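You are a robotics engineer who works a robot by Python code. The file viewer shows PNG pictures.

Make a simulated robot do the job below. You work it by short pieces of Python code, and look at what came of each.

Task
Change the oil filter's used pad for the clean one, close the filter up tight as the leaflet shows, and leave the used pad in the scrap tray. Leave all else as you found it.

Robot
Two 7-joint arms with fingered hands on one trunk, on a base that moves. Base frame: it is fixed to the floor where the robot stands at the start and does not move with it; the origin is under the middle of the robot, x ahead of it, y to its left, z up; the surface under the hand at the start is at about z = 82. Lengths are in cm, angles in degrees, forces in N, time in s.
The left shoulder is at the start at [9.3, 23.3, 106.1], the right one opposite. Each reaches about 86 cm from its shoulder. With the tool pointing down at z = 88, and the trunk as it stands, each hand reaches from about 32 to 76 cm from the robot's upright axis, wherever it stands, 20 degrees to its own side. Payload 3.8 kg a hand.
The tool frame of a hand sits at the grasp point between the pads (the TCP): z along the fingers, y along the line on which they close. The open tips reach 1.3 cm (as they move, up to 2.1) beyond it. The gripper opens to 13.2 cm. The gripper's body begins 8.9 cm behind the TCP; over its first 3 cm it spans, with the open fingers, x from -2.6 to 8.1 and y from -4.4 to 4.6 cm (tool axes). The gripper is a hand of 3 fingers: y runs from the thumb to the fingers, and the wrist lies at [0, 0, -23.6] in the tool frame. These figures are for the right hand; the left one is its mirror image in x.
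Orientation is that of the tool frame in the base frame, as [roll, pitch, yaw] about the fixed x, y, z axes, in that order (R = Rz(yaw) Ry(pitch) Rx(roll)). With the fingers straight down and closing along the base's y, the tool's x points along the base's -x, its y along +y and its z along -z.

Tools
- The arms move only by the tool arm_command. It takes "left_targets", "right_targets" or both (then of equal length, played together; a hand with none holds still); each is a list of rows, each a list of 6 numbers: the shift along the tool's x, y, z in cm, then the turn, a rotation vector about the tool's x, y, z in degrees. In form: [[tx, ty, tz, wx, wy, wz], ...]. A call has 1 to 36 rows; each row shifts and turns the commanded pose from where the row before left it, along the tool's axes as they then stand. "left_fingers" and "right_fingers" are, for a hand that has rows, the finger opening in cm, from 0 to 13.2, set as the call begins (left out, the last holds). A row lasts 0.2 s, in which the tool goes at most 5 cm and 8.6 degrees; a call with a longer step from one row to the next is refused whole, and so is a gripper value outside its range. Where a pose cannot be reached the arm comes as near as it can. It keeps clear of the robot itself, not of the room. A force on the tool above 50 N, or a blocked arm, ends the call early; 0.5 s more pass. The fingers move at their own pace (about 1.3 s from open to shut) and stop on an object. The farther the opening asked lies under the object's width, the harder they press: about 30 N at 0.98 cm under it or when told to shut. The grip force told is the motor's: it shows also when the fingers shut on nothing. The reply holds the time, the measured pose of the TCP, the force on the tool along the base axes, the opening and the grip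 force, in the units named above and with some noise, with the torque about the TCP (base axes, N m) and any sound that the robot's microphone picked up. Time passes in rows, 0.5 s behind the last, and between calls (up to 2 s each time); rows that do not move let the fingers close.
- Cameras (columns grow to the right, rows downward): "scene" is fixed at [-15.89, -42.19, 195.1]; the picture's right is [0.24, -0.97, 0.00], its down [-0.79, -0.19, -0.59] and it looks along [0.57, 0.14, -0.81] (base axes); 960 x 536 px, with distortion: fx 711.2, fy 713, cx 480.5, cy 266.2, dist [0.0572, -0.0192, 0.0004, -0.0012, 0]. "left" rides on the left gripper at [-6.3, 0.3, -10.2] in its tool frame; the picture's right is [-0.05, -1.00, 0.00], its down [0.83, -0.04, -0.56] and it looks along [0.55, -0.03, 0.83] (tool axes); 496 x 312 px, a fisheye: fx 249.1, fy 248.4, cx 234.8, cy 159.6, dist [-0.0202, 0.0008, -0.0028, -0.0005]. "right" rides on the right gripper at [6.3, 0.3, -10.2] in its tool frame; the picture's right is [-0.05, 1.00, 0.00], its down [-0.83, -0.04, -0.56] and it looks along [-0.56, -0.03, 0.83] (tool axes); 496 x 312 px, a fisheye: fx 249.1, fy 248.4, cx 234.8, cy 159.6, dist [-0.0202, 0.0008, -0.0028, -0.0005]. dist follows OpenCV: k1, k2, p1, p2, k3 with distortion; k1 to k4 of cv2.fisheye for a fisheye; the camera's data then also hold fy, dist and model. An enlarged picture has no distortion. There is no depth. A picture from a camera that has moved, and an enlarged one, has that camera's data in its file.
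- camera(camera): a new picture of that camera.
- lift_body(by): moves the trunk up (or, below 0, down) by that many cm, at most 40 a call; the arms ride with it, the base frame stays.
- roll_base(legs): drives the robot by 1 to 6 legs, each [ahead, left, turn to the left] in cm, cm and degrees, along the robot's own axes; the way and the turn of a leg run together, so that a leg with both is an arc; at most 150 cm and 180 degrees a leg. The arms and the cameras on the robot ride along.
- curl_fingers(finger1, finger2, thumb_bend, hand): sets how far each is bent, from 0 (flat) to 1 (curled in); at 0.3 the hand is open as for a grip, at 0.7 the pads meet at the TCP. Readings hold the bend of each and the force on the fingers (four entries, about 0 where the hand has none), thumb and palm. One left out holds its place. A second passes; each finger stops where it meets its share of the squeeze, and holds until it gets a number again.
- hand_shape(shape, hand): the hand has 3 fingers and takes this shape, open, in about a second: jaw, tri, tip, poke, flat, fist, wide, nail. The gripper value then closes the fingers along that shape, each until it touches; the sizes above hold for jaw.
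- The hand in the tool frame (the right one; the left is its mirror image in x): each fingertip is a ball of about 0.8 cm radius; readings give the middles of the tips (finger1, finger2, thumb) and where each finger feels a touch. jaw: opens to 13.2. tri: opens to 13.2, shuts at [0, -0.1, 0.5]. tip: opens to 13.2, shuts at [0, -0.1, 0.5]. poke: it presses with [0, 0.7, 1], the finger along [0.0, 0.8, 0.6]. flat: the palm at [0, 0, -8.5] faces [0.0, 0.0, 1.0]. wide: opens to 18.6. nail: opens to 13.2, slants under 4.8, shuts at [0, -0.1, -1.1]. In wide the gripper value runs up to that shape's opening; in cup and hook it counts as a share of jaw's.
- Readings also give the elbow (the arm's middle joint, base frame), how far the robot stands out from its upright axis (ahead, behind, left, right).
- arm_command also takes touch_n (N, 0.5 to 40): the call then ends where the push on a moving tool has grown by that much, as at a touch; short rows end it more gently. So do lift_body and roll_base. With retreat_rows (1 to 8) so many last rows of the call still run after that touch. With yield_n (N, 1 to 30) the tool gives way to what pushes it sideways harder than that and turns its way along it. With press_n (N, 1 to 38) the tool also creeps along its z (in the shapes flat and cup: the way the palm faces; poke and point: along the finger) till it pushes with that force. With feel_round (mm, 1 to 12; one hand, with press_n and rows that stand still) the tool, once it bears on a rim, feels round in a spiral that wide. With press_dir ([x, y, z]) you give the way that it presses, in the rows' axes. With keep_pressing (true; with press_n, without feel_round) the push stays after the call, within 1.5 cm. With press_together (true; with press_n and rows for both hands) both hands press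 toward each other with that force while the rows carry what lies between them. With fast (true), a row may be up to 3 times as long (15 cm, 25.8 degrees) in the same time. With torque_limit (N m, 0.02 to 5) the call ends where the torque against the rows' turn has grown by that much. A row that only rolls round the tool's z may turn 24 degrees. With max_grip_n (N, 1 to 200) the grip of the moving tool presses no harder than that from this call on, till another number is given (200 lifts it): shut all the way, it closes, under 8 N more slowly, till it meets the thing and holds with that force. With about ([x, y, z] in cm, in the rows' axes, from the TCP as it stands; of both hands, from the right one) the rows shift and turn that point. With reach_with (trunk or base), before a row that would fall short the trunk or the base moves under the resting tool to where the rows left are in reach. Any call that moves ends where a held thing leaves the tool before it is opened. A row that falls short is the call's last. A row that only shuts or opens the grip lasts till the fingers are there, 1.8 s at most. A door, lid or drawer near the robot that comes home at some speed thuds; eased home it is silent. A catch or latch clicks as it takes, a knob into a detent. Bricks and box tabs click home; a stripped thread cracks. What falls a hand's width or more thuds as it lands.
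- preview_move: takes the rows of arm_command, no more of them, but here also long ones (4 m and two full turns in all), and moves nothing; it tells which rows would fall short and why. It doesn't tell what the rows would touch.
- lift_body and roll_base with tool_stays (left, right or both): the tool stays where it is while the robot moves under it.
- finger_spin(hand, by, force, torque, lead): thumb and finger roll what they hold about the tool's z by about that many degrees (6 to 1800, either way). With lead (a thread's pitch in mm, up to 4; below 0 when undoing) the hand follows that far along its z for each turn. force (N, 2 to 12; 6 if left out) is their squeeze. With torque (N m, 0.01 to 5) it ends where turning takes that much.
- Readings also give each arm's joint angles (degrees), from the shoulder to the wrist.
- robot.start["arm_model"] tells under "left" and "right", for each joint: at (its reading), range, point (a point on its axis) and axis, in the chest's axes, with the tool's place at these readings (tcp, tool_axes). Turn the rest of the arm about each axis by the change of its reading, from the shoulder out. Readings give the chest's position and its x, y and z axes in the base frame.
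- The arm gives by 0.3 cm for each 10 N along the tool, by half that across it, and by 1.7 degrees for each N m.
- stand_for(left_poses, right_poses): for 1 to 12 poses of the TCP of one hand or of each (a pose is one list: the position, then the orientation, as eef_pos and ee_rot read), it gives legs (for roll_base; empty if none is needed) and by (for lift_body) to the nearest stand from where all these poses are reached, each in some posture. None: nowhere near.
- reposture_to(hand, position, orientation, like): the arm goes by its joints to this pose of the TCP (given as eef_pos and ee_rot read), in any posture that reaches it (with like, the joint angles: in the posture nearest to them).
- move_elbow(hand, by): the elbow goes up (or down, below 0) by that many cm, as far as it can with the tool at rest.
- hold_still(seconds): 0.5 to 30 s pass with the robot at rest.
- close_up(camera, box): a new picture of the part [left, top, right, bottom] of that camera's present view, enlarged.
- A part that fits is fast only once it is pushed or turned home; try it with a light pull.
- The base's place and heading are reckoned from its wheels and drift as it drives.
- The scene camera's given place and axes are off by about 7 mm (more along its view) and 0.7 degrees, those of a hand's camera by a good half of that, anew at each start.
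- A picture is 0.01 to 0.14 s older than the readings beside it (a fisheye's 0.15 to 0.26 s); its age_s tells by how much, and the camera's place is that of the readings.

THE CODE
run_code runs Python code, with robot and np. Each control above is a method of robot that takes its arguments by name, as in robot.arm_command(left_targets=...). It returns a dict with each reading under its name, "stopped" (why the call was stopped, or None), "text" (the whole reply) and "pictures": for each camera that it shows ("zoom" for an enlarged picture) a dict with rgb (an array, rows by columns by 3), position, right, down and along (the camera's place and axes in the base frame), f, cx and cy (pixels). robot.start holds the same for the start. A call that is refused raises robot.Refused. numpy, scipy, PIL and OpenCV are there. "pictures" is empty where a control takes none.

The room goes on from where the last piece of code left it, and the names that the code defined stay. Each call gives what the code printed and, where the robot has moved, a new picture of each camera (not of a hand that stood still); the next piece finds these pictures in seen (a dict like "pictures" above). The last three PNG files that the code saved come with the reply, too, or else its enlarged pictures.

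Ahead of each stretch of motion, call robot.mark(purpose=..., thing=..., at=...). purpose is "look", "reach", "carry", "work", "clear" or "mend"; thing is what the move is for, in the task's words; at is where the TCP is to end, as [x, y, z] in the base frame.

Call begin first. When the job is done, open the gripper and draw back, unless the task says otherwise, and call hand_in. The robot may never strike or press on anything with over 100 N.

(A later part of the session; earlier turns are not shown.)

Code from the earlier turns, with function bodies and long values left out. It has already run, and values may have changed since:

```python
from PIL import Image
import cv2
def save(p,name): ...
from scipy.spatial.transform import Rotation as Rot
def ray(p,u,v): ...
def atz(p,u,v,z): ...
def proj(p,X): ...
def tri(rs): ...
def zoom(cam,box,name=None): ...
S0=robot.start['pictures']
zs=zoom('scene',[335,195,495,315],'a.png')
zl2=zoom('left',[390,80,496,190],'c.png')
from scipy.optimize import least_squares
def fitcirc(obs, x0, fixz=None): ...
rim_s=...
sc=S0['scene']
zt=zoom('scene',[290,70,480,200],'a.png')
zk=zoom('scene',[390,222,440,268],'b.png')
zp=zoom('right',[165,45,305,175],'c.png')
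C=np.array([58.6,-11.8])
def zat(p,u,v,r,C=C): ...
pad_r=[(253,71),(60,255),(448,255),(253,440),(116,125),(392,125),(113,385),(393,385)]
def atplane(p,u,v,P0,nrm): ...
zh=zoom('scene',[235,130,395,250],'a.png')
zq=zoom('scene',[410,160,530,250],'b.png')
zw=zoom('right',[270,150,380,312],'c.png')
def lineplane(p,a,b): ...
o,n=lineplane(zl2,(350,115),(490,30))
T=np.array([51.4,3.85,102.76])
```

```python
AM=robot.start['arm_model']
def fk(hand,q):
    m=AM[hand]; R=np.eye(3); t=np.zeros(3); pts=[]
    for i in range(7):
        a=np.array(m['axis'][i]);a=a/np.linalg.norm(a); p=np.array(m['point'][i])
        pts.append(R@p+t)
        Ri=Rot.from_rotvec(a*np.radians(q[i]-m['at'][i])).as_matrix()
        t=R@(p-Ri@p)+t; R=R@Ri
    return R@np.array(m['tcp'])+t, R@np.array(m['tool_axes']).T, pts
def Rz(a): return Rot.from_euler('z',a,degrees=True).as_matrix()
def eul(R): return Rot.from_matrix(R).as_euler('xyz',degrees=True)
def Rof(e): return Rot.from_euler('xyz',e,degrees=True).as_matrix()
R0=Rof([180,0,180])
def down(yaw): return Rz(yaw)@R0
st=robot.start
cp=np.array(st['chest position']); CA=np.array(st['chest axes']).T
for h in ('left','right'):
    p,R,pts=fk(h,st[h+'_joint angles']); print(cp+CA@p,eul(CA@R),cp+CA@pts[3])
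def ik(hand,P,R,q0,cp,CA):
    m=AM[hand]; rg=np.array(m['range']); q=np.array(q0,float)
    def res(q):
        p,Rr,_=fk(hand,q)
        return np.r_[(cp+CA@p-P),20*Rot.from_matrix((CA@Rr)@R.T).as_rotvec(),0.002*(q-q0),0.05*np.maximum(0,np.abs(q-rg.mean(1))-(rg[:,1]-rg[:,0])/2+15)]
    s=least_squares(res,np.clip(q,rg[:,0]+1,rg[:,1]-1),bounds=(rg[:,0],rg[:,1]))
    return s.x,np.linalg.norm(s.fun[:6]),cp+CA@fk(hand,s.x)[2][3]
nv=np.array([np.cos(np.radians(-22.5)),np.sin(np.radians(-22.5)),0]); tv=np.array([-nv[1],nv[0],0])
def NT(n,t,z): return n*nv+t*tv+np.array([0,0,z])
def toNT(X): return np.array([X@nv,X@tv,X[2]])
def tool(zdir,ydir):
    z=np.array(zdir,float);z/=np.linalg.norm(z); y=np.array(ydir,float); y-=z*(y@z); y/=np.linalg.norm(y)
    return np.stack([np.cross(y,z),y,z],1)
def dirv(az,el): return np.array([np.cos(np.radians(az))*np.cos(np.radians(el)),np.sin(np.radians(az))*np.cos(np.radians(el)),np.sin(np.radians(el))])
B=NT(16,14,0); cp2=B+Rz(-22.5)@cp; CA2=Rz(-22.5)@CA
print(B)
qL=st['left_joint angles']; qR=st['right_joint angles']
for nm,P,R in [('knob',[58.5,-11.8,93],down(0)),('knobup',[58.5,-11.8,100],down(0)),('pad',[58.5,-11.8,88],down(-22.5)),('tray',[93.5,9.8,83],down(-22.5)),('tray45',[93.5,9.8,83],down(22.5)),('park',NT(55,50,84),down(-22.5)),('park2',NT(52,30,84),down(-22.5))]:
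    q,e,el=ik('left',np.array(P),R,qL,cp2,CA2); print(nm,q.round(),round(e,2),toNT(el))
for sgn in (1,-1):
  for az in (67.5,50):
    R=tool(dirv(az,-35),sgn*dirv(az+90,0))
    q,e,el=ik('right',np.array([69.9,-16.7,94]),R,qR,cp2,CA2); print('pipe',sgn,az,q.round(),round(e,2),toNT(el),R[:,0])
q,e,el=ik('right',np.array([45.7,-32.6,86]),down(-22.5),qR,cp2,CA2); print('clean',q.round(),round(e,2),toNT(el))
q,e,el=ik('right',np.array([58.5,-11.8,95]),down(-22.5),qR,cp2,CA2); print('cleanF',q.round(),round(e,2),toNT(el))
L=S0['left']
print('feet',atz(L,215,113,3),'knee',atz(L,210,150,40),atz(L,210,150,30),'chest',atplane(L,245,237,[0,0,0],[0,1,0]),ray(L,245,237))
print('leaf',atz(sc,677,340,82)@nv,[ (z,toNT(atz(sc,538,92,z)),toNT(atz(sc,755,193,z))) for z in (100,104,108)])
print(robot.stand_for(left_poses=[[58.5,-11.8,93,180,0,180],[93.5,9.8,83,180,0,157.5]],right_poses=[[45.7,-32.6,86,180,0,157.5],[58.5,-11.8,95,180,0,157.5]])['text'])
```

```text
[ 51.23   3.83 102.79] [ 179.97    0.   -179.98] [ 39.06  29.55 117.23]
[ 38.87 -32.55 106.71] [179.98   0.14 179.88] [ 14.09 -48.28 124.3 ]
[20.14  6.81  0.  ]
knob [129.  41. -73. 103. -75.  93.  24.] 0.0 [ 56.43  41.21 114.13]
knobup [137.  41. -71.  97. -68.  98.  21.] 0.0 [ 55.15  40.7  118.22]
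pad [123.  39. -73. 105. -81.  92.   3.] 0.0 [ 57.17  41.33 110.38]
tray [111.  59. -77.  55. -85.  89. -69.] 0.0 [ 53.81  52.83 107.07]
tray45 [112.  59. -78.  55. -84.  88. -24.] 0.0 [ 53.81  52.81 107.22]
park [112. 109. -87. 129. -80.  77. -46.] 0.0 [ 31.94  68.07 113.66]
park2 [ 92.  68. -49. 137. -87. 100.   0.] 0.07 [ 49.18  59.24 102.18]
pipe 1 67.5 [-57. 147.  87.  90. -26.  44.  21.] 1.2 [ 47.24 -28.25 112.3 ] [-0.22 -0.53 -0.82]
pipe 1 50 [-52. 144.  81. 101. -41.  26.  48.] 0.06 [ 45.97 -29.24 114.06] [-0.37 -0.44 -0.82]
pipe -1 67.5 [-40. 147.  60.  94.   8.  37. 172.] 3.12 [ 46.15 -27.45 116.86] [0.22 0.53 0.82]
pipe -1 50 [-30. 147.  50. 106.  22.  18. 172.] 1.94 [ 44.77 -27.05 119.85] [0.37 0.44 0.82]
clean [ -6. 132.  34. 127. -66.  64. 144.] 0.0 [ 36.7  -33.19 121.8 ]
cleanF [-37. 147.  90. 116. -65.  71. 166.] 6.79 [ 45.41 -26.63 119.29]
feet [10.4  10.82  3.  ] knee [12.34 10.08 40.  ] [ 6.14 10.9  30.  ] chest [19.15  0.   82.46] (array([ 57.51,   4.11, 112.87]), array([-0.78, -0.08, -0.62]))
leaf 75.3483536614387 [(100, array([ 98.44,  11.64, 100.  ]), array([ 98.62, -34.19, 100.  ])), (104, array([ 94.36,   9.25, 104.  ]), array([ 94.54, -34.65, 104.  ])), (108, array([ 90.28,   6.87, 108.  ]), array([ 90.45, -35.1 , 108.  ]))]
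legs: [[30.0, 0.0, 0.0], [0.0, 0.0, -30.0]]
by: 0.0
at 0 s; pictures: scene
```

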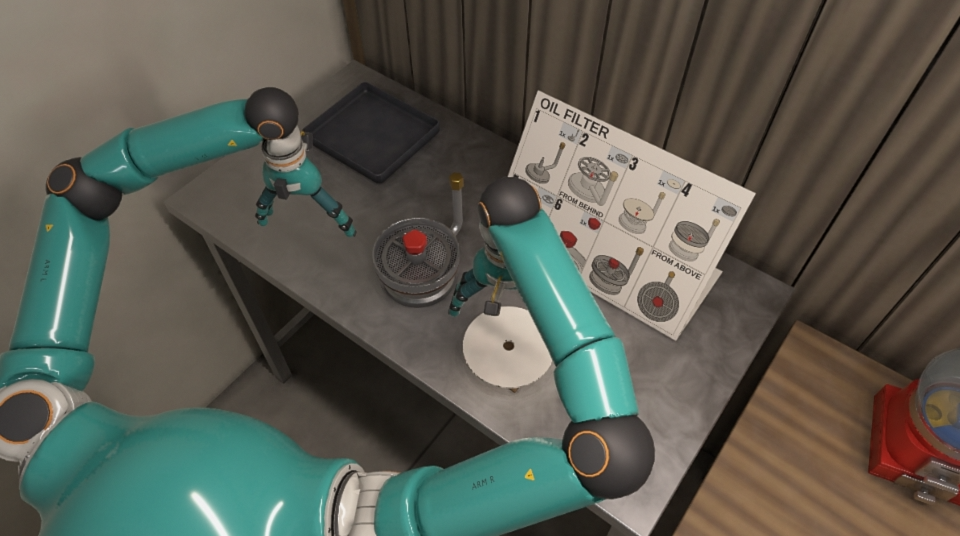

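```python
print('wall',toNT(atz(sc,215,395,0)),toNT(atz(sc,260,358,0)),toNT(atz(sc,355,60,82)))
def track(hand,P0,Ra,P1,Rb,q,cp,CA,N=6):
    rv=Rot.from_matrix(Ra.T@Rb).as_rotvec(); worst=0
    for s in np.linspace(0,1,N+1)[1:]:
        q,e,el=ik(hand,P0+(P1-P0)*s,Ra@Rot.from_rotvec(rv*s).as_matrix(),q,cp,CA); worst=max(worst,e)
    return q,worst,el
for (n_,t_,hd) in [(16,14,-22.5),(16,11,-22.5),(15,13,-30),(17,14,-15)]:
    B=NT(n_,t_,0); cp2=B+Rz(hd)@cp; CA2=Rz(hd)@CA
    print('----',n_,t_,hd)
    q=np.array(qL); P=B+Rz(hd)@np.array(st['left_eef_pos']); R=down(hd)
    print('L',toNT(P),'R',toNT(B+Rz(hd)@np.array(st['right_eef_pos'])))
    for nm,P1,R1 in [('knob',np.array([58.5,-11.8,93]),down(0)),('kpark',NT(58,25,84),down(0)),('pan',np.array([58.5,-11.8,97]),down(-22.5)),('ppark',NT(60,40,84),down(-22.5)),('tray',NT(82,44.5,83),down(0)),('clean',np.array([45.7,-32.6,86]),down(-45)),('cleanup',np.array([45.7,-32.6,96]),down(-45))]:
        q,e,el=track('left',P,R,P1,R1,q,cp2,CA2,3); P,R=P1,R1; print(nm,q.round(),round(e,2),toNT(el).round())
    for az,el_ in ((55,-25),(45,-30)):
        R1=tool(dirv(az,el_),dirv(az+90,0))
        q,e,el=track('right',B+Rz(hd)@np.array(st['right_eef_pos']),down(hd),np.array([69.9,-16.7,94]),R1,np.array(qR),cp2,CA2); print('pipe',az,q.round(),round(e,2),toNT(el).round())
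```

```text
wall [31.   74.16 -0.  ] [47.36 72.59  0.  ] [99.84 65.19 82.  ]
---- 16 14 -22.5
L [ 67.4   17.85 102.76] R [ 54.87 -18.6  106.65]
knob [131.  41. -76. 103. -73.  91.  23.] 0.0 [ 56.  41. 115.]
kpark [118.  64. -80. 123. -83.  83.  18.] 0.0 [ 53.  54. 111.]
pan [134.  41. -72. 100. -70.  96.  -0.] 0.0 [ 56.  41. 117.]
ppark [110.  88. -78. 123. -82.  82. -30.] 0.0 [ 43.  64. 111.]
tray [113.  60. -80.  58. -82.  87. -45.] 0.0 [ 53.  53. 108.]
clean [134.  -5. -77.  54. -81.  89. -25.] 0.0 [ 50.  17. 110.]
cleanup [144.  -5. -70.  46. -76.  98. -29.] 0.0 [ 48.  16. 115.]
pipe 55 [-53. 144.  75.  99.  -3.  26.   6.] 0.06 [ 46. -29. 113.]
pipe 45 [-52. 142.  79. 107. -44.  16.  52.] 0.05 [ 45. -30. 114.]
---- 16 11 -22.5
L [ 67.4   14.85 102.76] R [ 54.87 -21.6  106.65]
knob [130.  47. -75. 107. -73.  91.  22.] 0.0 [ 56.  41. 115.]
kpark [117.  69. -80. 125. -83.  83.  14.] 0.0 [ 51.  54. 111.]
pan [133.  47. -72. 104. -70.  95.  -1.] 0.0 [ 55.  41. 117.]
ppark [109.  93. -79. 122. -82.  81. -35.] 0.0 [ 41.  62. 112.]
tray [112.  62. -81.  56. -82.  87. -49.] 0.0 [ 53.  51. 108.]
clean [133.   2. -77.  65. -81.  88. -21.] 0.0 [ 53.  17. 110.]
cleanup [142.   3. -71.  59. -75.  97. -24.] 0.0 [ 51.  17. 115.]
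pipe 55 [-55. 147.  80.  99. -10.  22.  13.] 0.2 [ 47. -31. 113.]
pipe 45 [-52. 146.  81. 106. -55.  14.  65.] 0.07 [ 47. -31. 114.]
---- 15 13 -30
L [ 66.46  10.11 102.76] R [ 49.28 -24.39 106.65]
knob [129.  53. -76. 110. -73.  91.  26.] 0.0 [ 58.  41. 115.]
kpark [116.  76. -80. 129. -83.  82.  18.] 0.0 [ 53.  54. 111.]
pan [132.  53. -73. 107. -69.  95.   3.] 0.0 [ 57.  41. 117.]
ppark [109. 102. -81. 127. -81.  79. -33.] 0.0 [ 42.  63. 113.]
tray [110.  73. -83.  65. -80.  85. -44.] 0.0 [ 54.  54. 109.]
clean [131.   8. -79.  67. -80.  88. -18.] 0.0 [ 54.  17. 110.]
cleanup [140.   9. -73.  61. -74.  96. -21.] 0.0 [ 53.  17. 116.]
pipe 55 [-62. 147.  89. 102. -22.  20.  21.] 5.05 [ 40. -33. 111.]
pipe 45 [-59. 147.  89. 106. -54.  16.  59.] 4.31 [ 40. -33. 112.]
---- 17 14 -15
L [ 67.46  24.53 102.76] R [ 59.79 -13.25 106.65]
knob [133.  32. -75.  97. -74.  91.  19.] 0.0 [ 54.  41. 115.]
kpark [120.  54. -80. 117. -83.  84.  15.] 0.0 [ 51.  54. 111.]
pan [136.  32. -72.  94. -71.  96.  -4.] 0.0 [ 54.  41. 117.]
ppark [112.  77. -77. 118. -83.  84. -30.] 0.0 [ 42.  64. 110.]
tray [115.  47. -80.  48. -84.  88. -49.] 0.0 [ 53.  51. 107.]
clean [146. -15. -89.  43. -63.  82. -34.] 0.09 [ 46.  16. 112.]
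cleanup [156. -14. -84.  33. -57.  92. -40.] 0.11 [ 43.  15. 117.]
pipe 55 [-51. 131.  71. 109.  -4.  21.   6.] 0.0 [ 48. -31. 114.]
pipe 45 [-42. 130.  66. 117. -46.  11.  57.] 0.0 [ 47. -31. 116.]
at 0 s; pictures: none, as the robot has not moved
```

```python
for (n_,t_,hd) in [(17,15,-15),(18,16,-10),(18,13,-5)]:
    B=NT(n_,t_,0); cp2=B+Rz(hd)@cp; CA2=Rz(hd)@CA
    print('----',n_,t_,hd,B)
    q=np.array(qL); P=B+Rz(hd)@np.array(st['left_eef_pos']); R=down(hd)
    print('L',toNT(P),'R',toNT(B+Rz(hd)@np.array(st['right_eef_pos'])),'Lelb',toNT(B+Rz(hd)@np.array(st['left_elbow'])))
    for nm,P1,R1 in [('knob',np.array([58.5,-11.8,93]),down(0)),('kpark',NT(58,27,84),down(0)),('wpark',NT(66,30,84),down(0)),('tray',NT(82,44.5,83),down(0))]:
        q,e,el=track('left',P,R,P1,R1,q,cp2,CA2,3); P,R=P1,R1; print(nm,q.round(),round(e,2),toNT(el).round())
    q=np.array(qR); P=B+Rz(hd)@np.array(st['right_eef_pos']); R=down(hd)
    for nm,P1,R1 in [('pipe',np.array([69.9,-16.7,94]),tool(dirv(55,-25),dirv(145,0))),('mid',NT(62,0,104),down(100)),('pan',np.array([58.5,-11.8,89]),down(157.5)),('panup',np.array([58.5,-11.8,98]),down(157.5)),('ppark',NT(58,-33,84),down(100)),('clean',np.array([45.7,-32.6,86]),down(130))]:
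        q,e,el=track('right',P,R,P1,R1,q,cp2,CA2,4); P,R=P1,R1; print('R',nm,q.round(),round(e,2),toNT(el).round())
```

```text
---- 17 15 -15 [21.45  7.35  0.  ]
L [ 67.46  25.53 102.76] R [ 59.79 -12.25 106.65] Lelb [ 52.31  49.68 117.13]
knob [134.  30. -75.  95. -74.  91.  20.] 0.0 [ 54.  41. 115.]
kpark [120.  55. -80. 118. -83.  84.  14.] 0.0 [ 51.  56. 111.]
wpark [119.  55. -81. 102. -83.  85.  -2.] 0.0 [ 51.  56. 110.]
tray [116.  46. -81.  48. -83.  88. -47.] 0.0 [ 53.  52. 107.]
R pipe [-51. 130.  71. 109.  -3.  22.   6.] 0.01 [ 47. -30. 114.]
R mid [-29. 138.  89. 102. -58. 100.  33.] 0.04 [ 48. -26. 121.]
R pan [-46. 147.  90. 119. -72.  75.  -5.] 2.76 [ 53. -22. 116.]
R panup [-33. 147.  90. 112. -60.  83.  -9.] 2.6 [ 51. -21. 121.]
R ppark [-51.  93.  72. 109. -80.  81. -14.] 0.02 [ 29. -40. 112.]
R clean [-51. 109.  83. 134. -78.  81.  -2.] 0.04 [ 38. -37. 114.]
---- 18 16 -10 [22.75  7.89  0.  ]
L [ 67.35  30.88 102.76] R [ 63.    -7.41 106.65] Lelb [ 50.15  53.62 117.13]
knob [136.  23. -75.  90. -74.  91.  17.] 0.0 [ 53.  41. 115.]
kpark [122.  47. -80. 115. -83.  84.  13.] 0.0 [ 50.  56. 110.]
wpark [121.  47. -81.  98. -83.  85.  -3.] 0.0 [ 51.  56. 110.]
tray [118.  37. -82.  42. -83.  88. -49.] 0.0 [ 53.  51. 107.]
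R pipe [ 44.  74.  -2. 121. -73.  48.  63.] 0.0 [ 48. -32.  95.]
R mid [152.  91. -90. 118. -57. 101.  40.] 0.0 [ 51. -27. 120.]
R pan [136.  71. -92. 130. -72.  78.   7.] 0.01 [ 59. -18. 118.]
R panup [145.  73. -86. 124. -60.  88.   2.] 0.0 [ 57. -18. 121.]
R ppark [ 96. 138. -90. 115. -72.  68. -23.] 0.04 [ 30. -35. 118.]
R clean [ 65. 134. -44. 144. -67.  62. -12.] 0.12 [ 36. -32. 123.]
---- 18 13 -5 [21.6   5.12  0.  ]
L [ 65.86  32.13 102.76] R [ 64.87  -6.4  106.65] Lelb [ 46.75  53.28 117.13]
knob [136.  22. -75.  90. -74.  91.  13.] 0.0 [ 51.  40. 115.]
kpark [122.  46. -80. 112. -83.  84.   7.] 0.0 [ 47.  55. 110.]
wpark [121.  44. -81.  93. -83.  86.  -9.] 0.0 [ 48.  54. 110.]
tray [121.  22. -82.  16. -83.  89. -65.] 0.13 [ 52.  43. 106.]
R pipe [ 36.  77.   3. 125. -77.  44.  69.] 0.0 [ 50. -34.  96.]
R mid [155.  94. -92. 121. -56. 101.  46.] 0.01 [ 54. -28. 120.]
R pan [ 144.   72. -102.  131.  -70.   73.   10.] 0.02 [ 61. -17. 120.]
R panup [155.  74. -98. 125. -57.  82.   4.] 0.01 [ 58. -18. 124.]
R ppark [ 91. 145. -91. 121. -70.  64. -22.] 0.09 [ 31. -35. 120.]
R clean [ 52. 143. -38. 144. -58.  52. -16.] 1.26 [ 39. -29. 127.]
at 0 s; pictures: none, as the robot has not moved
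```

```python
LAST={}
def show(r,hands=('left','right')):
    LAST.update({k:v for k,v in r.items() if k!='pictures'})
    print('t',r.get('time'),'stopped',r['stopped'])
    for h in hands:
        if h+'_eef_pos' in r:
            print(h,r[h+'_eef_pos'],r[h+'_ee_rot'],'F',r[h+'_force'],'T',r[h+'_torque'],'gap',r[h+'_finger_gap'],'grip',r[h+'_gripper_force'],'\n   tips',r.get(h+'_fingertips'),'ff',r.get(h+'_finger forces'),'q',r.get(h+'_joint angles'),'elbNT',toNT(np.array(r[h+'_elbow'])))
    known=('left_','right_','time','trunk','robot x','stands','chest','at ')
    for l in r['text'].split('\n'):
        if not l.startswith(known) or 'touch' in l or 'mean' in l: print('  |',l)
robot.mark(purpose='reach',thing='oil filter',at=[70.3,-8.5,102.8])
r=robot.roll_base(legs=[[19.5,9.1,-20]]); print(r['text']); LAST.update(r)
```

```text
time: 2.0
left_eef_pos: [69.8, -8.44, 102.77]
left_ee_rot: [-179.9, 0.0, 160.2]
left_force: [0.9, 0.8, 0.6]
left_torque: [0.0, 0.02, 0.01]
left_finger_gap: 13.18
left_gripper_force: 0.0
left_shape: jaw
left_bend: [0.3, 0.3, 0.3]
left_finger forces: [0.0, 0.0, 0.0, 0.0, 0.2, 0.0]
left_fingertips: [[-1.14, 7.4, 0.48], [1.17, 7.35, 0.49], [0.06, -7.5, 0.39]]
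left_joint angles: [133.7, 46.0, -68.1, 82.7, -72.5, 106.3, -19.6]
left_elbow: [67.19, 19.73, 117.48]
right_eef_pos: [45.79, -38.49, 106.62]
right_ee_rot: [-180.0, 0.0, 160.0]
right_force: [0.3, 0.7, -0.2]
right_torque: [0.02, 0.0, 0.03]
right_finger_gap: 13.19
right_gripper_force: 0.0
right_shape: jaw
right_bend: [0.3, 0.3, 0.3]
right_finger forces: [0.1, 0.1, 0.1, 0.0, 0.0, 0.0]
right_fingertips: [[1.23, 7.4, 0.5], [-1.1, 7.41, 0.49], [0.0, -7.49, 0.38]]
right_joint angles: [28.5, 129.8, 25.7, 106.1, -47.2, 97.7, 126.8]
right_elbow: [17.1, -44.59, 124.19]
trunk travel left (down, up): [-35.0, 13.2]
robot x, y, heading: [20.13, 5.77, -19.9]
stands out: [60.0, 28.0, 36.4, 56.3]
chest position: [24.67, 3.87, 105.04]
chest axes: [[0.8217, -0.2974, -0.4863], [0.3402, 0.9403, -0.0002], [0.4573, -0.1652, 0.8738]]
at 2 s; pictures: scene, right, left
```

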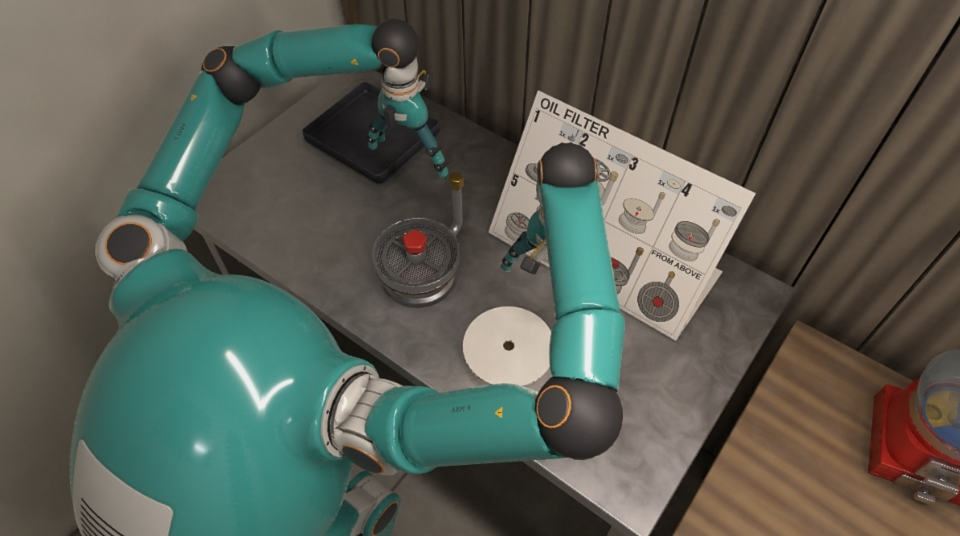

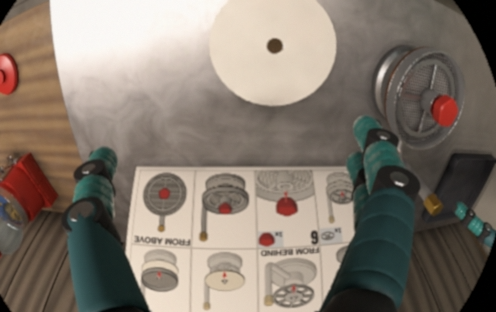

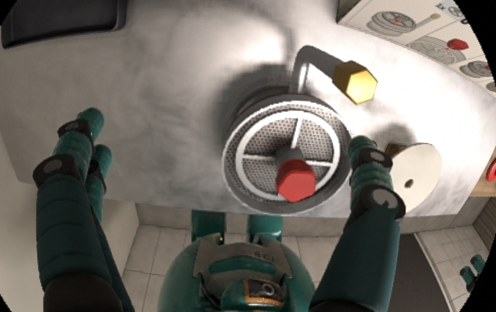

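```python
S1=dict(seen)
zl=zoom('left',[215,45,385,220],'a.png')
zr=zoom('right',[365,35,485,220],'b.png')
zh=zoom('scene',[350,100,510,200],'c.png')
```

```text
at 2 s; pictures: a.png, b.png, c.png
```

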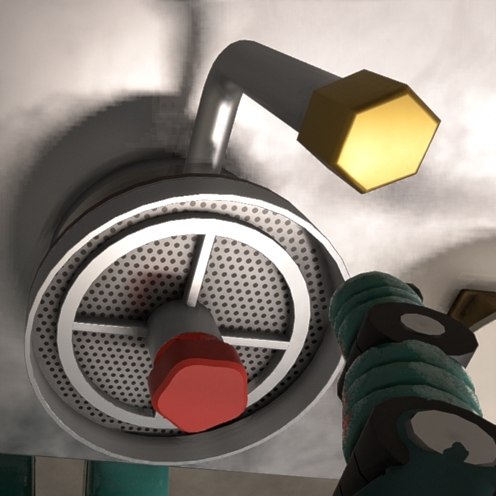

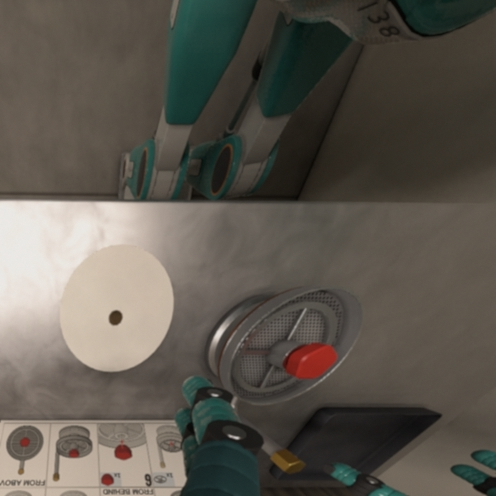

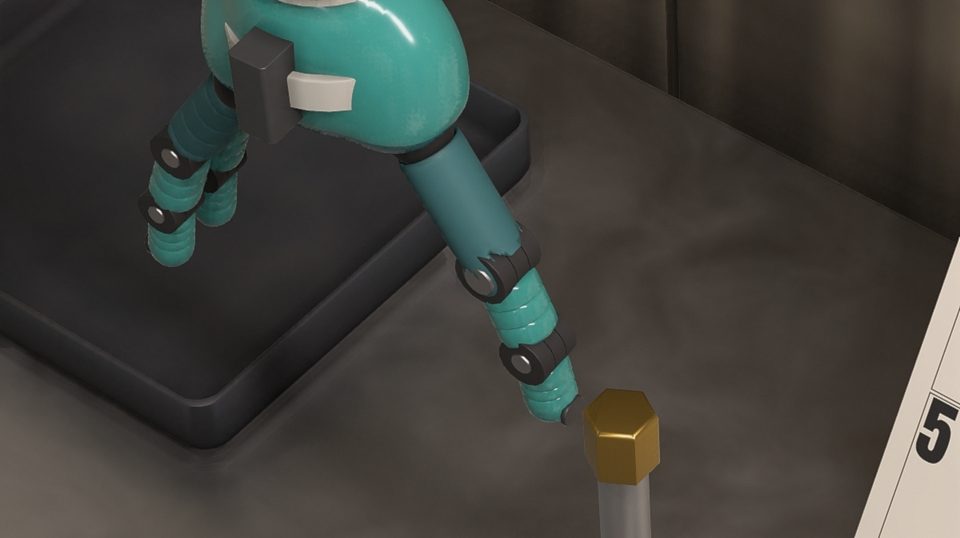

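```python
def pose(h,r=None):
    r=r or LAST
    return np.array(r[h+'_eef_pos'],float),Rof(r[h+'_ee_rot'])
def tips(h,r=None):
    r=r or LAST
    P,R=pose(h,r); return P+np.array(r[h+'_fingertips'])@R.T
tp=tips('left'); print(tp,proj(zh,tp))
for X,uv in zip(tp,[(214,204),(171,243),(551,397)]): print('off',atz(zh,*uv,X[2])-X)
print('knob',tri([ray(zk,475,204),ray(zl,202,396),ray(zr,315,360)]))
print('knob l-r',tri([ray(zl,202,396),ray(zr,315,360)]))
print('knob l-s',tri([ray(zk,475,204),ray(zl,202,396)]))
print('knob r-s',tri([ray(zk,475,204),ray(zr,315,360)]))
print('nut l-s',tri([ray(zh,621,412),ray(zl,387,140)]))
print('nut l-r',tri([ray(zr,301,465),ray(zl,387,140)]))
print('pad',tri([ray(S1['scene'],508.7,345.3),ray(S1['right'],274.7,45.3),ray(S1['left'],408.3,183.3)]))
print('pad l-r',tri([ray(S1['right'],274.7,45.3),ray(S1['left'],408.3,183.3)]))
# hand cameras against own tips
print(proj(S1['left'],tp), proj(S1['right'],tips('right')), proj(zr,tp))
```

```text
[[ 73.38  -1.86 102.28]
 [ 71.19  -1.13 102.27]
 [ 67.2  -15.48 102.39]] [[224.51 206.27]
 [183.59 247.08]
 [560.12 401.87]]
off [0.02 0.39 0.  ]
off [ 0.09  0.48 -0.  ]
off [0.14 0.35 0.  ]
knob (array([ 58.48, -11.9 ,  93.34]), [0.22878450694865646, 0.3236895365700088, 0.4607526479426109])
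knob l-r (array([ 58.35, -12.  ,  93.23]), [0.3692727682088661, 0.36927276820884375])
knob l-s (array([ 58.45, -11.75,  93.66]), [0.06473620475990986, 0.06473620475992004])
knob r-s (array([ 59.32, -11.42,  92.28]), [0.12626243355971178, 0.12626243355971312])
nut l-s (array([ 70.07, -16.66,  99.22]), [0.03264563954522598, 0.032645639545214995])
nut l-r (array([ 70.  , -16.7 ,  99.08]), [0.010490184405051764, 0.01049018440504988])
pad (array([ 45.38, -32.54,  85.96]), [0.22365241912344658, 0.5346432539018879, 0.3758363216676613])
pad l-r (array([ 45.28, -32.69,  85.81]), [0.4357098217544617, 0.4357098217544612])
[[ 96.6  122.37]
 [106.02 158.91]
 [370.09 155.18]] [[373.36 119.56]
 [364.95 156.57]
 [100.8  152.38]] [[476.11 470.87]
 [499.04 456.29]
 [346.99 469.23]]
at 2 s; pictures: none, as the robot has not moved
```

```python
def overlay(p,pts,name,r=0.8,extra=None):
    im=np.ascontiguousarray(p['rgb']).astype(np.uint8).copy()
    for X in pts:
        d=np.array(X)-np.array(p['position']); L=np.linalg.norm(d); d/=L
        a=np.cross(d,[0.3,0.5,0.8]);a/=np.linalg.norm(a);b=np.cross(d,a)
        th=np.linspace(0,2*np.pi,40)
        uv=proj(p,np.array(X)+r*(np.outer(np.cos(th),a)+np.outer(np.sin(th),b)))
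        cv2.polylines(im,[np.round(uv*16).astype(np.int32)],True,(255,255,0),1,cv2.LINE_AA,4)
    if name: Image.fromarray(im).save(name)
    return im
za=zoom('left',[70,95,135,180]); zb=zoom('left',[335,120,400,185])
zc=zoom('right',[335,105,400,180]); zd=zoom('right',[70,130,135,195])
tr=tips('right')
Image.fromarray(np.hstack([overlay(za,tp,None),overlay(zb,tp,None)])).save('a.png')
Image.fromarray(np.hstack([overlay(zc,tr,None),overlay(zd,tr,None)])).save('b.png')
ze=zoom('scene',[360,115,470,185]); overlay(ze,tp,'c.png')
print(proj(za,tp),proj(zb,tp),proj(zc,tr),proj(zd,tr),proj(ze,tp))
```

```text
[[ 235.36  177.32]
 [ 304.49  375.76]
 [1704.74  355.76]] [[-1406.37    67.64]
 [-1328.91   290.02]
 [  240.28   267.6 ]] [[  267.57   119.48]
 [  197.58   340.76]
 [-1339.18   316.16]] [[1913.35  -17.04]
 [1841.34  210.65]
 [ 260.06  185.33]] [[230.78 179.99]
 [172.41 238.2 ]
 [709.5  458.99]]
at 2 s; pictures: a.png, b.png, c.png
```

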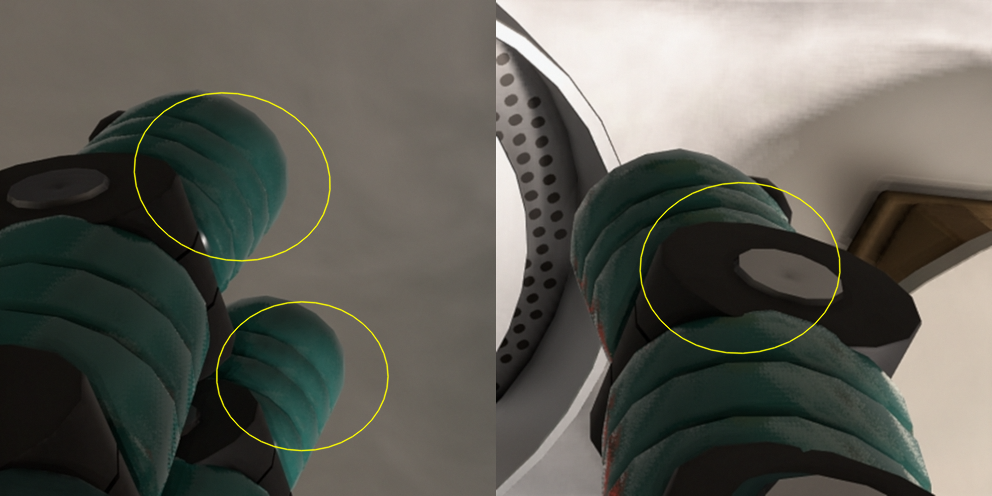

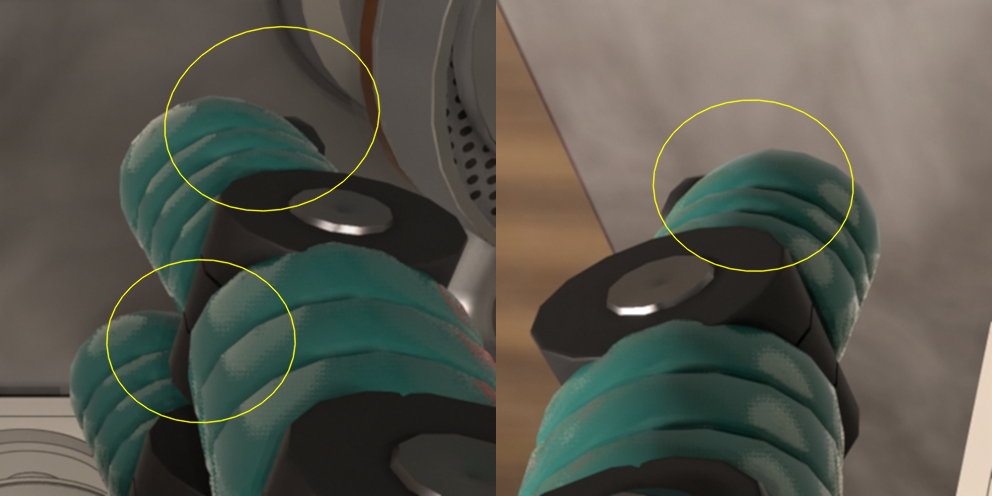

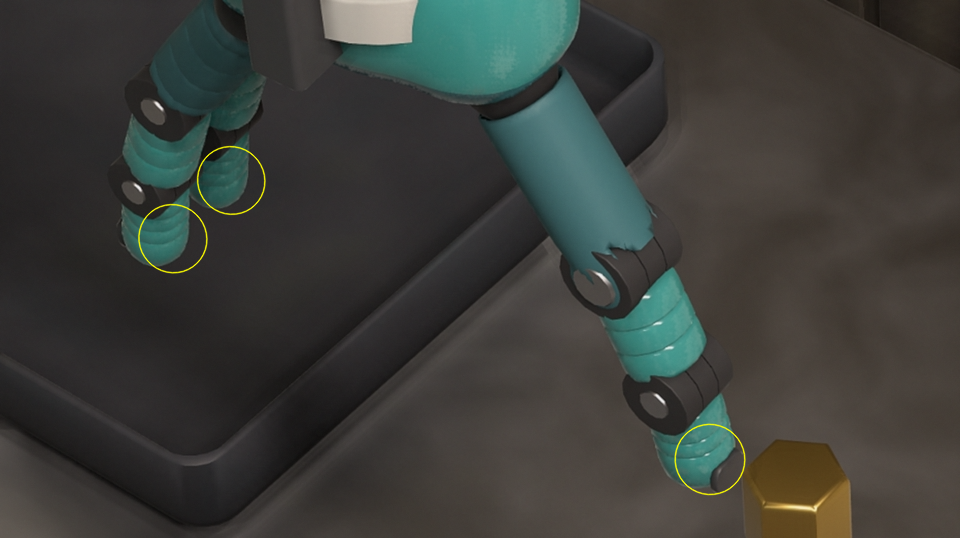

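```python
# earlier pictures that were overwritten are re-used through their raw views
def corr(p,x):
    A=np.stack([p['right'],p['down'],p['along']],1).astype(float)
    A2=A@Rot.from_rotvec(np.radians(x[3:6])).as_matrix()
    q=dict(p); q['position']=np.array(p['position'])+A@x[:3]; q['right'],q['down'],q['along']=A2.T
    return q
OBS=[] # (cam, pic, uv, point name or xyz, sigma_cm, epoch)
def ob(cam,p,uv,X,s=0.05,ep=1): OBS.append((cam,{k:v for k,v in p.items() if k!='rgb'},uv,X,s,ep))
ob('left',za,(193,175),tp[0]);ob('left',za,(262,371),tp[1]);ob('left',zb,(180,240),tp[2])
ob('right',zc,(224,188),tr[0]);ob('right',zc,(160,392),tr[1]);ob('right',zd,(279,241),tr[2])
for X,uv in zip(tp,[(216,176),(155,233),(693,453)]): ob('scene',ze,uv,X,0.08)
ob('scene',zk,(475,204),'knob');ob('left',zl,(202,396),'knob');ob('right',zr,(315,360),'knob',0.12)
ob('scene',zh,(621,412),'nut');ob('left',zl,(387,140),'nut');ob('right',zr,(301,465),'nut',0.25)
ob('scene',S1['scene'],(508.7,345.3),'pad',0.08);ob('right',S1['right'],(274.7,45.3),'pad',0.08);ob('left',S1['left'],(408.3,183.3),'pad',0.12)
ob('right',zp,(253.5,278),'pad',0.05,0)
zl0=dict(S0['left']); zl0.pop('model'); zl0.update(f=369.0,fy=369.0,cx=-100.7,cy=507.9)
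ob('left',zl0,(271,253),'knob',0.08,0); ob('left',zl0,(335,468),'pad',0.1,0)
ob('scene',zs,(385,207),'s1',0.1);ob('left',zl0,(112,202),'s1',0.1,0);ob('left',zl,(74,325),'s1',0.1)
ob('scene',zs,(573,187),'s2',0.1);ob('left',zl0,(291,131),'s2',0.1,0);ob('left',zl,(209,236),'s2',0.1)
PTS={'knob':[58.4,-12,93.6],'nut':[70,-17,99],'pad':[45.4,-32.8,86],'s1':[60.6,-6.6,88.7],'s2':[63.6,-14,88.7]}
CAL={}
def bundle(verbose=True):
    names=list(PTS); cams=['scene','left','right']
    sig=np.r_[[.5,.5,.8,.5,.5,.5],[.3,.3,.3,.3,.3,.3],[.3,.3,.3,.3,.3,.3],[.3,.3,.3]]
    def res(x):
        out=[]
        for cam,p,uv,X,s,ep in OBS:
            i=cams.index(cam); q=corr(p,x[6*i:6*i+6]); o,d=ray(q,*uv)
            if ep==0: o=Rz(x[20])@o+[x[18],x[19],0]; d=Rz(x[20])@d
            if isinstance(X,str): j=names.index(X); X=x[21+3*j:24+3*j]
            out.append(np.cross(d,X-o)/s)
        return np.r_[np.concatenate(out),x[:21]/sig]
    s=least_squares(res,np.r_[np.zeros(21),np.concatenate([PTS[k] for k in names])])
    for i,c in enumerate(cams): CAL[c]=s.x[6*i:6*i+6]
    for j,k in enumerate(names): PTS[k]=s.x[21+3*j:24+3*j]
    if verbose: print(CAL,s.x[18:21],PTS,np.linalg.norm(s.fun[:3*len(OBS)].reshape(-1,3),axis=1),sep='\n')
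bundle()
def cz(cam,box,name=None):
    p=zoom(cam,box,name); q=corr(p,CAL[cam]); q['raw']=p; return q
scc=corr(sc,CAL['scene']); zkc=corr(zk,CAL['scene']); zlc=corr(zl,CAL['left'])
K=PTS['knob']
for uv in [(480,92),(612,172),(551,295),(394,300),(336,180)]:
    X=atz(zkc,*uv,K[2]-0.2); d=X[:2]-K[:2]; print(X,np.linalg.norm(d),np.degrees(np.arctan2(d[1],d[0])))
rim_l1=[(200,195),(280,213),(330,258),(310,396),(250,445),(170,466),(90,444),(40,395),(25,340),(45,275),(100,221)]
print(fitcirc([(corr(zs,CAL['scene']),rim_s),(zlc,rim_l1)],[58,-12,90,8]))
print('table edge',[toNT(atz(scc,*uv,82)) for uv in [(166,203),(650,534)]],[toNT(atz(corr(zr,CAL['right']),*uv,82)) for uv in [(20,201),(480,204)]],[toNT(atz(zlc,*uv,82)) for uv in [(10,455),(320,482)]])
```

```text
{'scene': array([ 0.17, -0.08, -0.17, -0.15,  0.02,  0.43]), 'left': array([ 0.51,  0.11, -0.07, -0.05, -0.05,  0.3 ]), 'right': array([ 0.11, -0.55, -0.49, -0.12, -0.05,  0.49])}
[-0.25 -0.03  0.13]
{'knob': array([ 58.19, -12.15,  93.8 ]), 'nut': array([ 69.78, -17.1 ,  99.33]), 'pad': array([ 44.98, -32.53,  86.31]), 's1': array([60.33, -7.03, 88.97]), 's2': array([ 63.22, -14.39,  88.96])}
[1.2  0.73 2.04 1.64 1.16 1.29 0.34 0.74 1.02 0.19 0.85 2.77 0.18 0.37 2.43 0.19 1.45 0.51 1.13 2.09 0.93 0.88 1.14 0.48 0.9  0.57 1.06]
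[ 60.49 -11.53  93.6 ] 2.3789145071566273 15.08601997489885
[ 59.43 -13.97  93.6 ] 2.2024015848154184 -55.768948289448296
[ 56.92 -13.72  93.6 ] 2.0212432729666454 -129.22368584909367
[ 56.28 -11.4   93.6 ] 2.059068236082522 158.64283208449288
[58.31 -9.85 93.6 ] 2.300947073580861 87.10966393820262
(array([ 58.24, -12.08,  90.25,   7.89]), np.float64(0.37374470991538455))
table edge [array([42.45, 65.39, 82.  ]), array([ 41.68, -47.7 ,  82.  ])] [array([ 41.34, -25.25,  82.  ]), array([42.43, 32.75, 82.  ])] [array([41.67, 19.46, 82.  ]), array([40.91, -5.42, 82.  ])]
at 2 s; pictures: none, as the robot has not moved
```

```python
from scipy.interpolate import PchipInterpolator
def path(P0,Ra,wps,step=3.0,rstep=6.5,N=None,ease=True):
    """rows through way points [(P,R),...] on a smooth path"""
    Ps=[np.array(P0,float)]+[np.array(w[0],float) for w in wps]; Rs=[Ra]+[w[1] for w in wps]
    cost=[max(np.linalg.norm(Ps[i+1]-Ps[i])/step,np.degrees(Rot.from_matrix(Rs[i].T@Rs[i+1]).magnitude())/rstep,1e-3) for i in range(len(wps))]
    s=np.r_[0,np.cumsum(cost)]
    f=PchipInterpolator(s,np.array(Ps)) if len(wps)>1 else (lambda u:Ps[0]+(Ps[1]-Ps[0])*u/s[-1])
    n=N or int(np.ceil(s[-1]))+(2 if ease else 0)
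    w=np.ones(n)
    if ease and n>=4: w[0]=w[-1]=0.35; w[1]=w[-2]=0.75
    us=np.cumsum(w)/w.sum()*s[-1]
    rows=[];P=Ps[0];R=Ra
    for u in us:
        i=min(np.searchsorted(s,u-1e-9)-1,len(wps)-1); i=max(i,0)
        a=(u-s[i])/(s[i+1]-s[i])
        Rn=Rs[i]@Rot.from_rotvec(Rot.from_matrix(Rs[i].T@Rs[i+1]).as_rotvec()*a).as_matrix(); Pn=f(min(u,s[-1]))
        rows.append([float(v) for v in np.r_[R.T@(Pn-P),np.degrees(Rot.from_matrix(R.T@Rn).as_rotvec())]]); P,R=Pn,Rn
    return rows
def both(wl,wr,**k):
    a=path(*pose('left'),wl,**k); b=path(*pose('right'),wr,**k); n=max(len(a),len(b))
    return path(*pose('left'),wl,N=n,**k),path(*pose('right'),wr,N=n,**k)
robot.mark(purpose='reach',thing='red knob of the oil filter',at=[58.2,-12.15,92.6])
r=robot.hand_shape(shape='tip',hand='left'); show(r,('left',))
Rp=tool(dirv(55,-25),dirv(145,0)); Pp=np.array([69.72,-17.1,93.8])+0.4*Rp[:,2]
a,b=both([([58.2,-12.15,99.0],down(-2.5))],[(Pp-6*Rp[:,2],Rp)])
print(len(a),robot.preview_move(left_targets=a,right_targets=b)['text'])
b2=path(*pose('right'),[(Pp-6*Rp[:,2],Rp),(Pp,Rp)])
a2=path(*pose('left'),[([58.2,-12.15,99.0],down(-2.5)),([58.2,-12.15,92.6],down(-2.5))],N=len(b2))
print(robot.preview_move(left_targets=a2,right_targets=b2)['text'])
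```

```text
t 2.9 stopped None
left [69.8, -8.44, 102.79] [-179.9, 0.0, 160.2] F [-0.1, 0.3, -0.1] T [-0.02, 0.02, -0.01] gap 13.18 grip 0.1 
   tips [[-1.14, 7.4, 0.48], [1.17, 7.35, 0.49], [0.06, -7.5, 0.39]] ff [0.1, 0.0, 0.1, 0.0, 0.1, 0.1] q [133.7, 46.0, -68.1, 82.7, -72.5, 106.3, -19.6] elbNT [ 54.53  43.94 117.48]
17 every row is in reach
left fingertips at the last pose, as now bent (base frame): [[59.7, -4.8, 98.5], [57.3, -4.7, 98.5], [57.8, -19.6, 98.5]]
right fingertips at the last pose, as now bent (base frame): [[60.7, -17.0, 94.9], [61.3, -16.2, 97.1], [73.2, -25.2, 96.1]]
every row is in reach
left fingertips at the last pose, as now bent (base frame): [[59.7, -4.8, 92.1], [57.3, -4.7, 92.1], [57.8, -19.6, 92.2]]
right fingertips at the last pose, as now bent (base frame): [[63.9, -12.6, 92.4], [64.4, -11.7, 94.6], [76.3, -20.8, 93.6]]
at 3 s; pictures: scene
```

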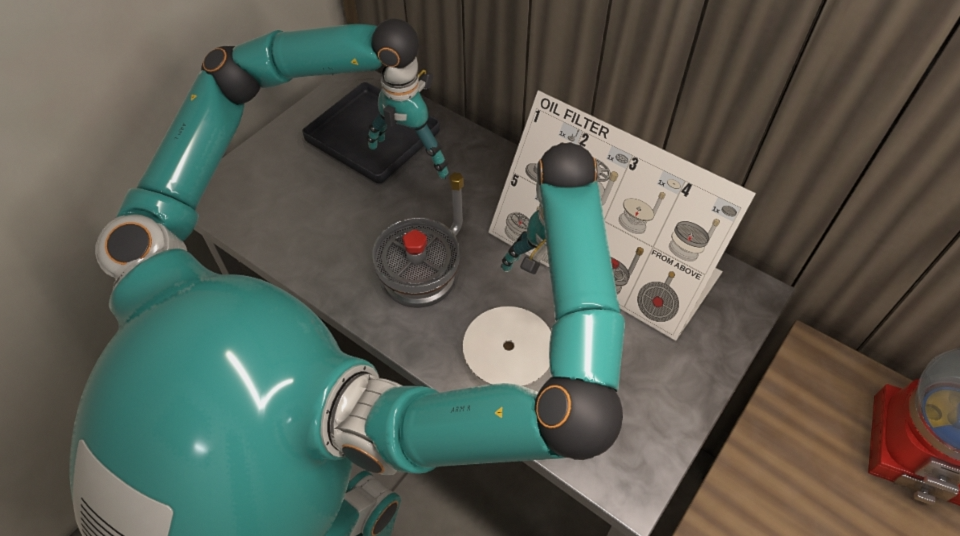

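```python
a,b=both([([58.2,-12.15,96.8],down(-2.5))],[(Pp-8*Rp[:,2],Rp),(Pp-4*Rp[:,2],Rp)])
robot.mark(purpose='reach',thing='red knob and pipe of the oil filter',at=[58.2,-12.15,96.8])
r=robot.arm_command(left_targets=a,right_targets=b,left_fingers=6.2,right_fingers=4.5); show(r)
```

```text
t 7.2 stopped None
left [58.25, -12.15, 96.79] [179.9, 0.2, 177.4] F [0.0, -0.9, -0.1] T [0.01, 0.01, 0.01] gap 6.16 grip 0.1 
   tips [[-1.28, 3.75, 0.43], [1.17, 3.78, 0.5], [-0.04, -4.01, 0.39]] ff [0.0, 0.0, 0.1, 0.0, 0.0, 0.1] q [136.3, 40.1, -74.6, 100.1, -68.9, 93.4, 18.5] elbNT [ 55.    40.36 117.85]
right [67.98, -19.71, 95.45] [-179.9, 65.1, -125.0] F [-0.3, -0.2, -0.1] T [0.03, 0.03, 0.04] gap 4.5 grip 0.1 
   tips [[1.18, 2.98, 0.48], [-1.2, 3.0, 0.52], [-0.01, -3.26, 0.47]] ff [0.0, 0.0, 0.0, 0.0, 0.0, 0.0] q [-40.3, 136.4, 60.9, 105.4, 9.5, 26.1, -3.3] elbNT [ 45.25 -32.11 116.28]
  | left joints allow a turn about the tool's z of: [190.0, -170.0]
  | right joints allow a turn about the tool's z of: [200.0, -190.0]
at 7 s; pictures: scene, right, left
```

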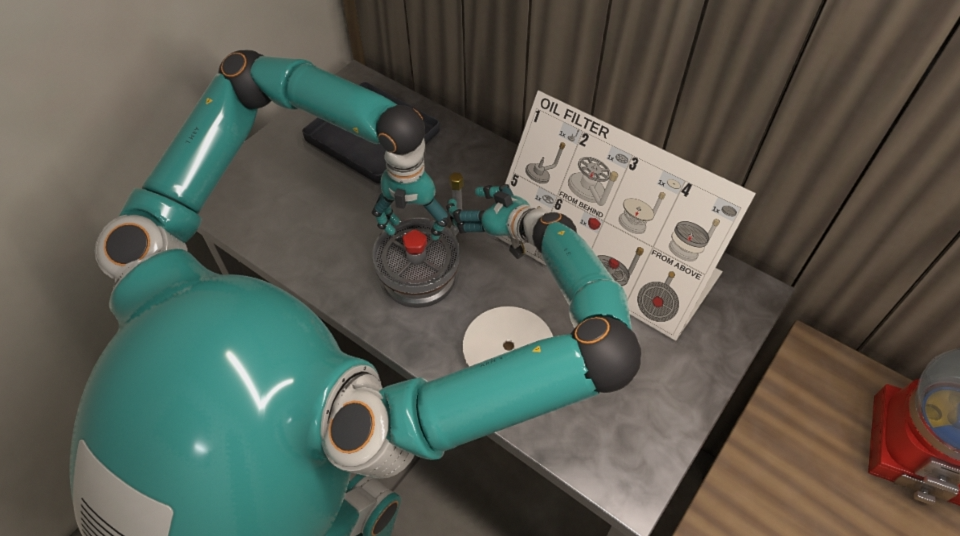

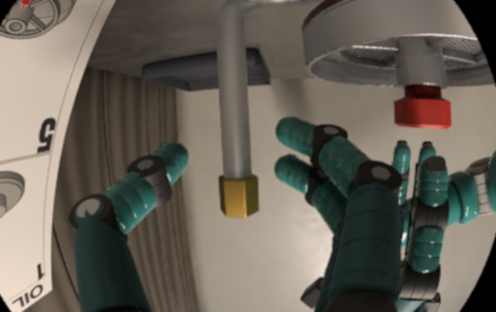

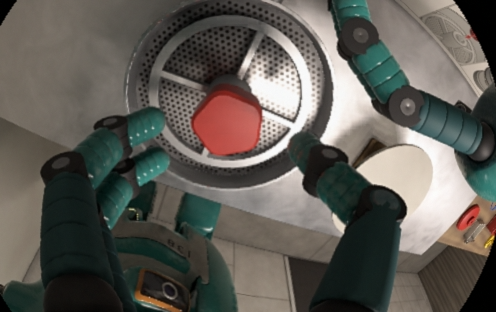

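```python
def circ(c,r,n=72,R=np.eye(3)):
    th=np.linspace(0,2*np.pi,n); return np.array(c)+r*np.stack([np.cos(th),np.sin(th),0*th],1)@R.T
def draw(p,curves,name=None,balls=(),col=(0,255,0)):
    im=overlay(p,balls,None)
    for c in curves:
        uv=proj(p,c); cv2.polylines(im,[np.round(np.clip(uv,-3000,3000)*16).astype(np.int32)],False,col,1,cv2.LINE_AA,4)
    if name: Image.fromarray(im).save(name)
    return im
F=np.array([58.2,-12.13])
cv=[circ([*F,93.8],2.0),circ([*F,90.25],7.95),circ([*F,88.95],6.3),circ([*F,91.2],1.8),circ([69.75,-17.1,99.33],1.3),circ([69.72,-17.1,93.8],0.9)]
tl=tips('left');tr=tips('right')
z1=cz('left',[120,0,340,200]); z2=cz('right',[300,10,480,180]); z3=cz('right',[150,80,330,230]); z4=cz('scene',[355,170,515,290])
Image.fromarray(np.hstack([draw(z1,cv,balls=tl),draw(z3,cv,balls=tr)])).save('a.png')
draw(z2,cv,'b.png',tl); draw(z4,cv,'c.png',np.r_[tl,tr])
```

```text
at 7 s; pictures: a.png, b.png, c.png
```

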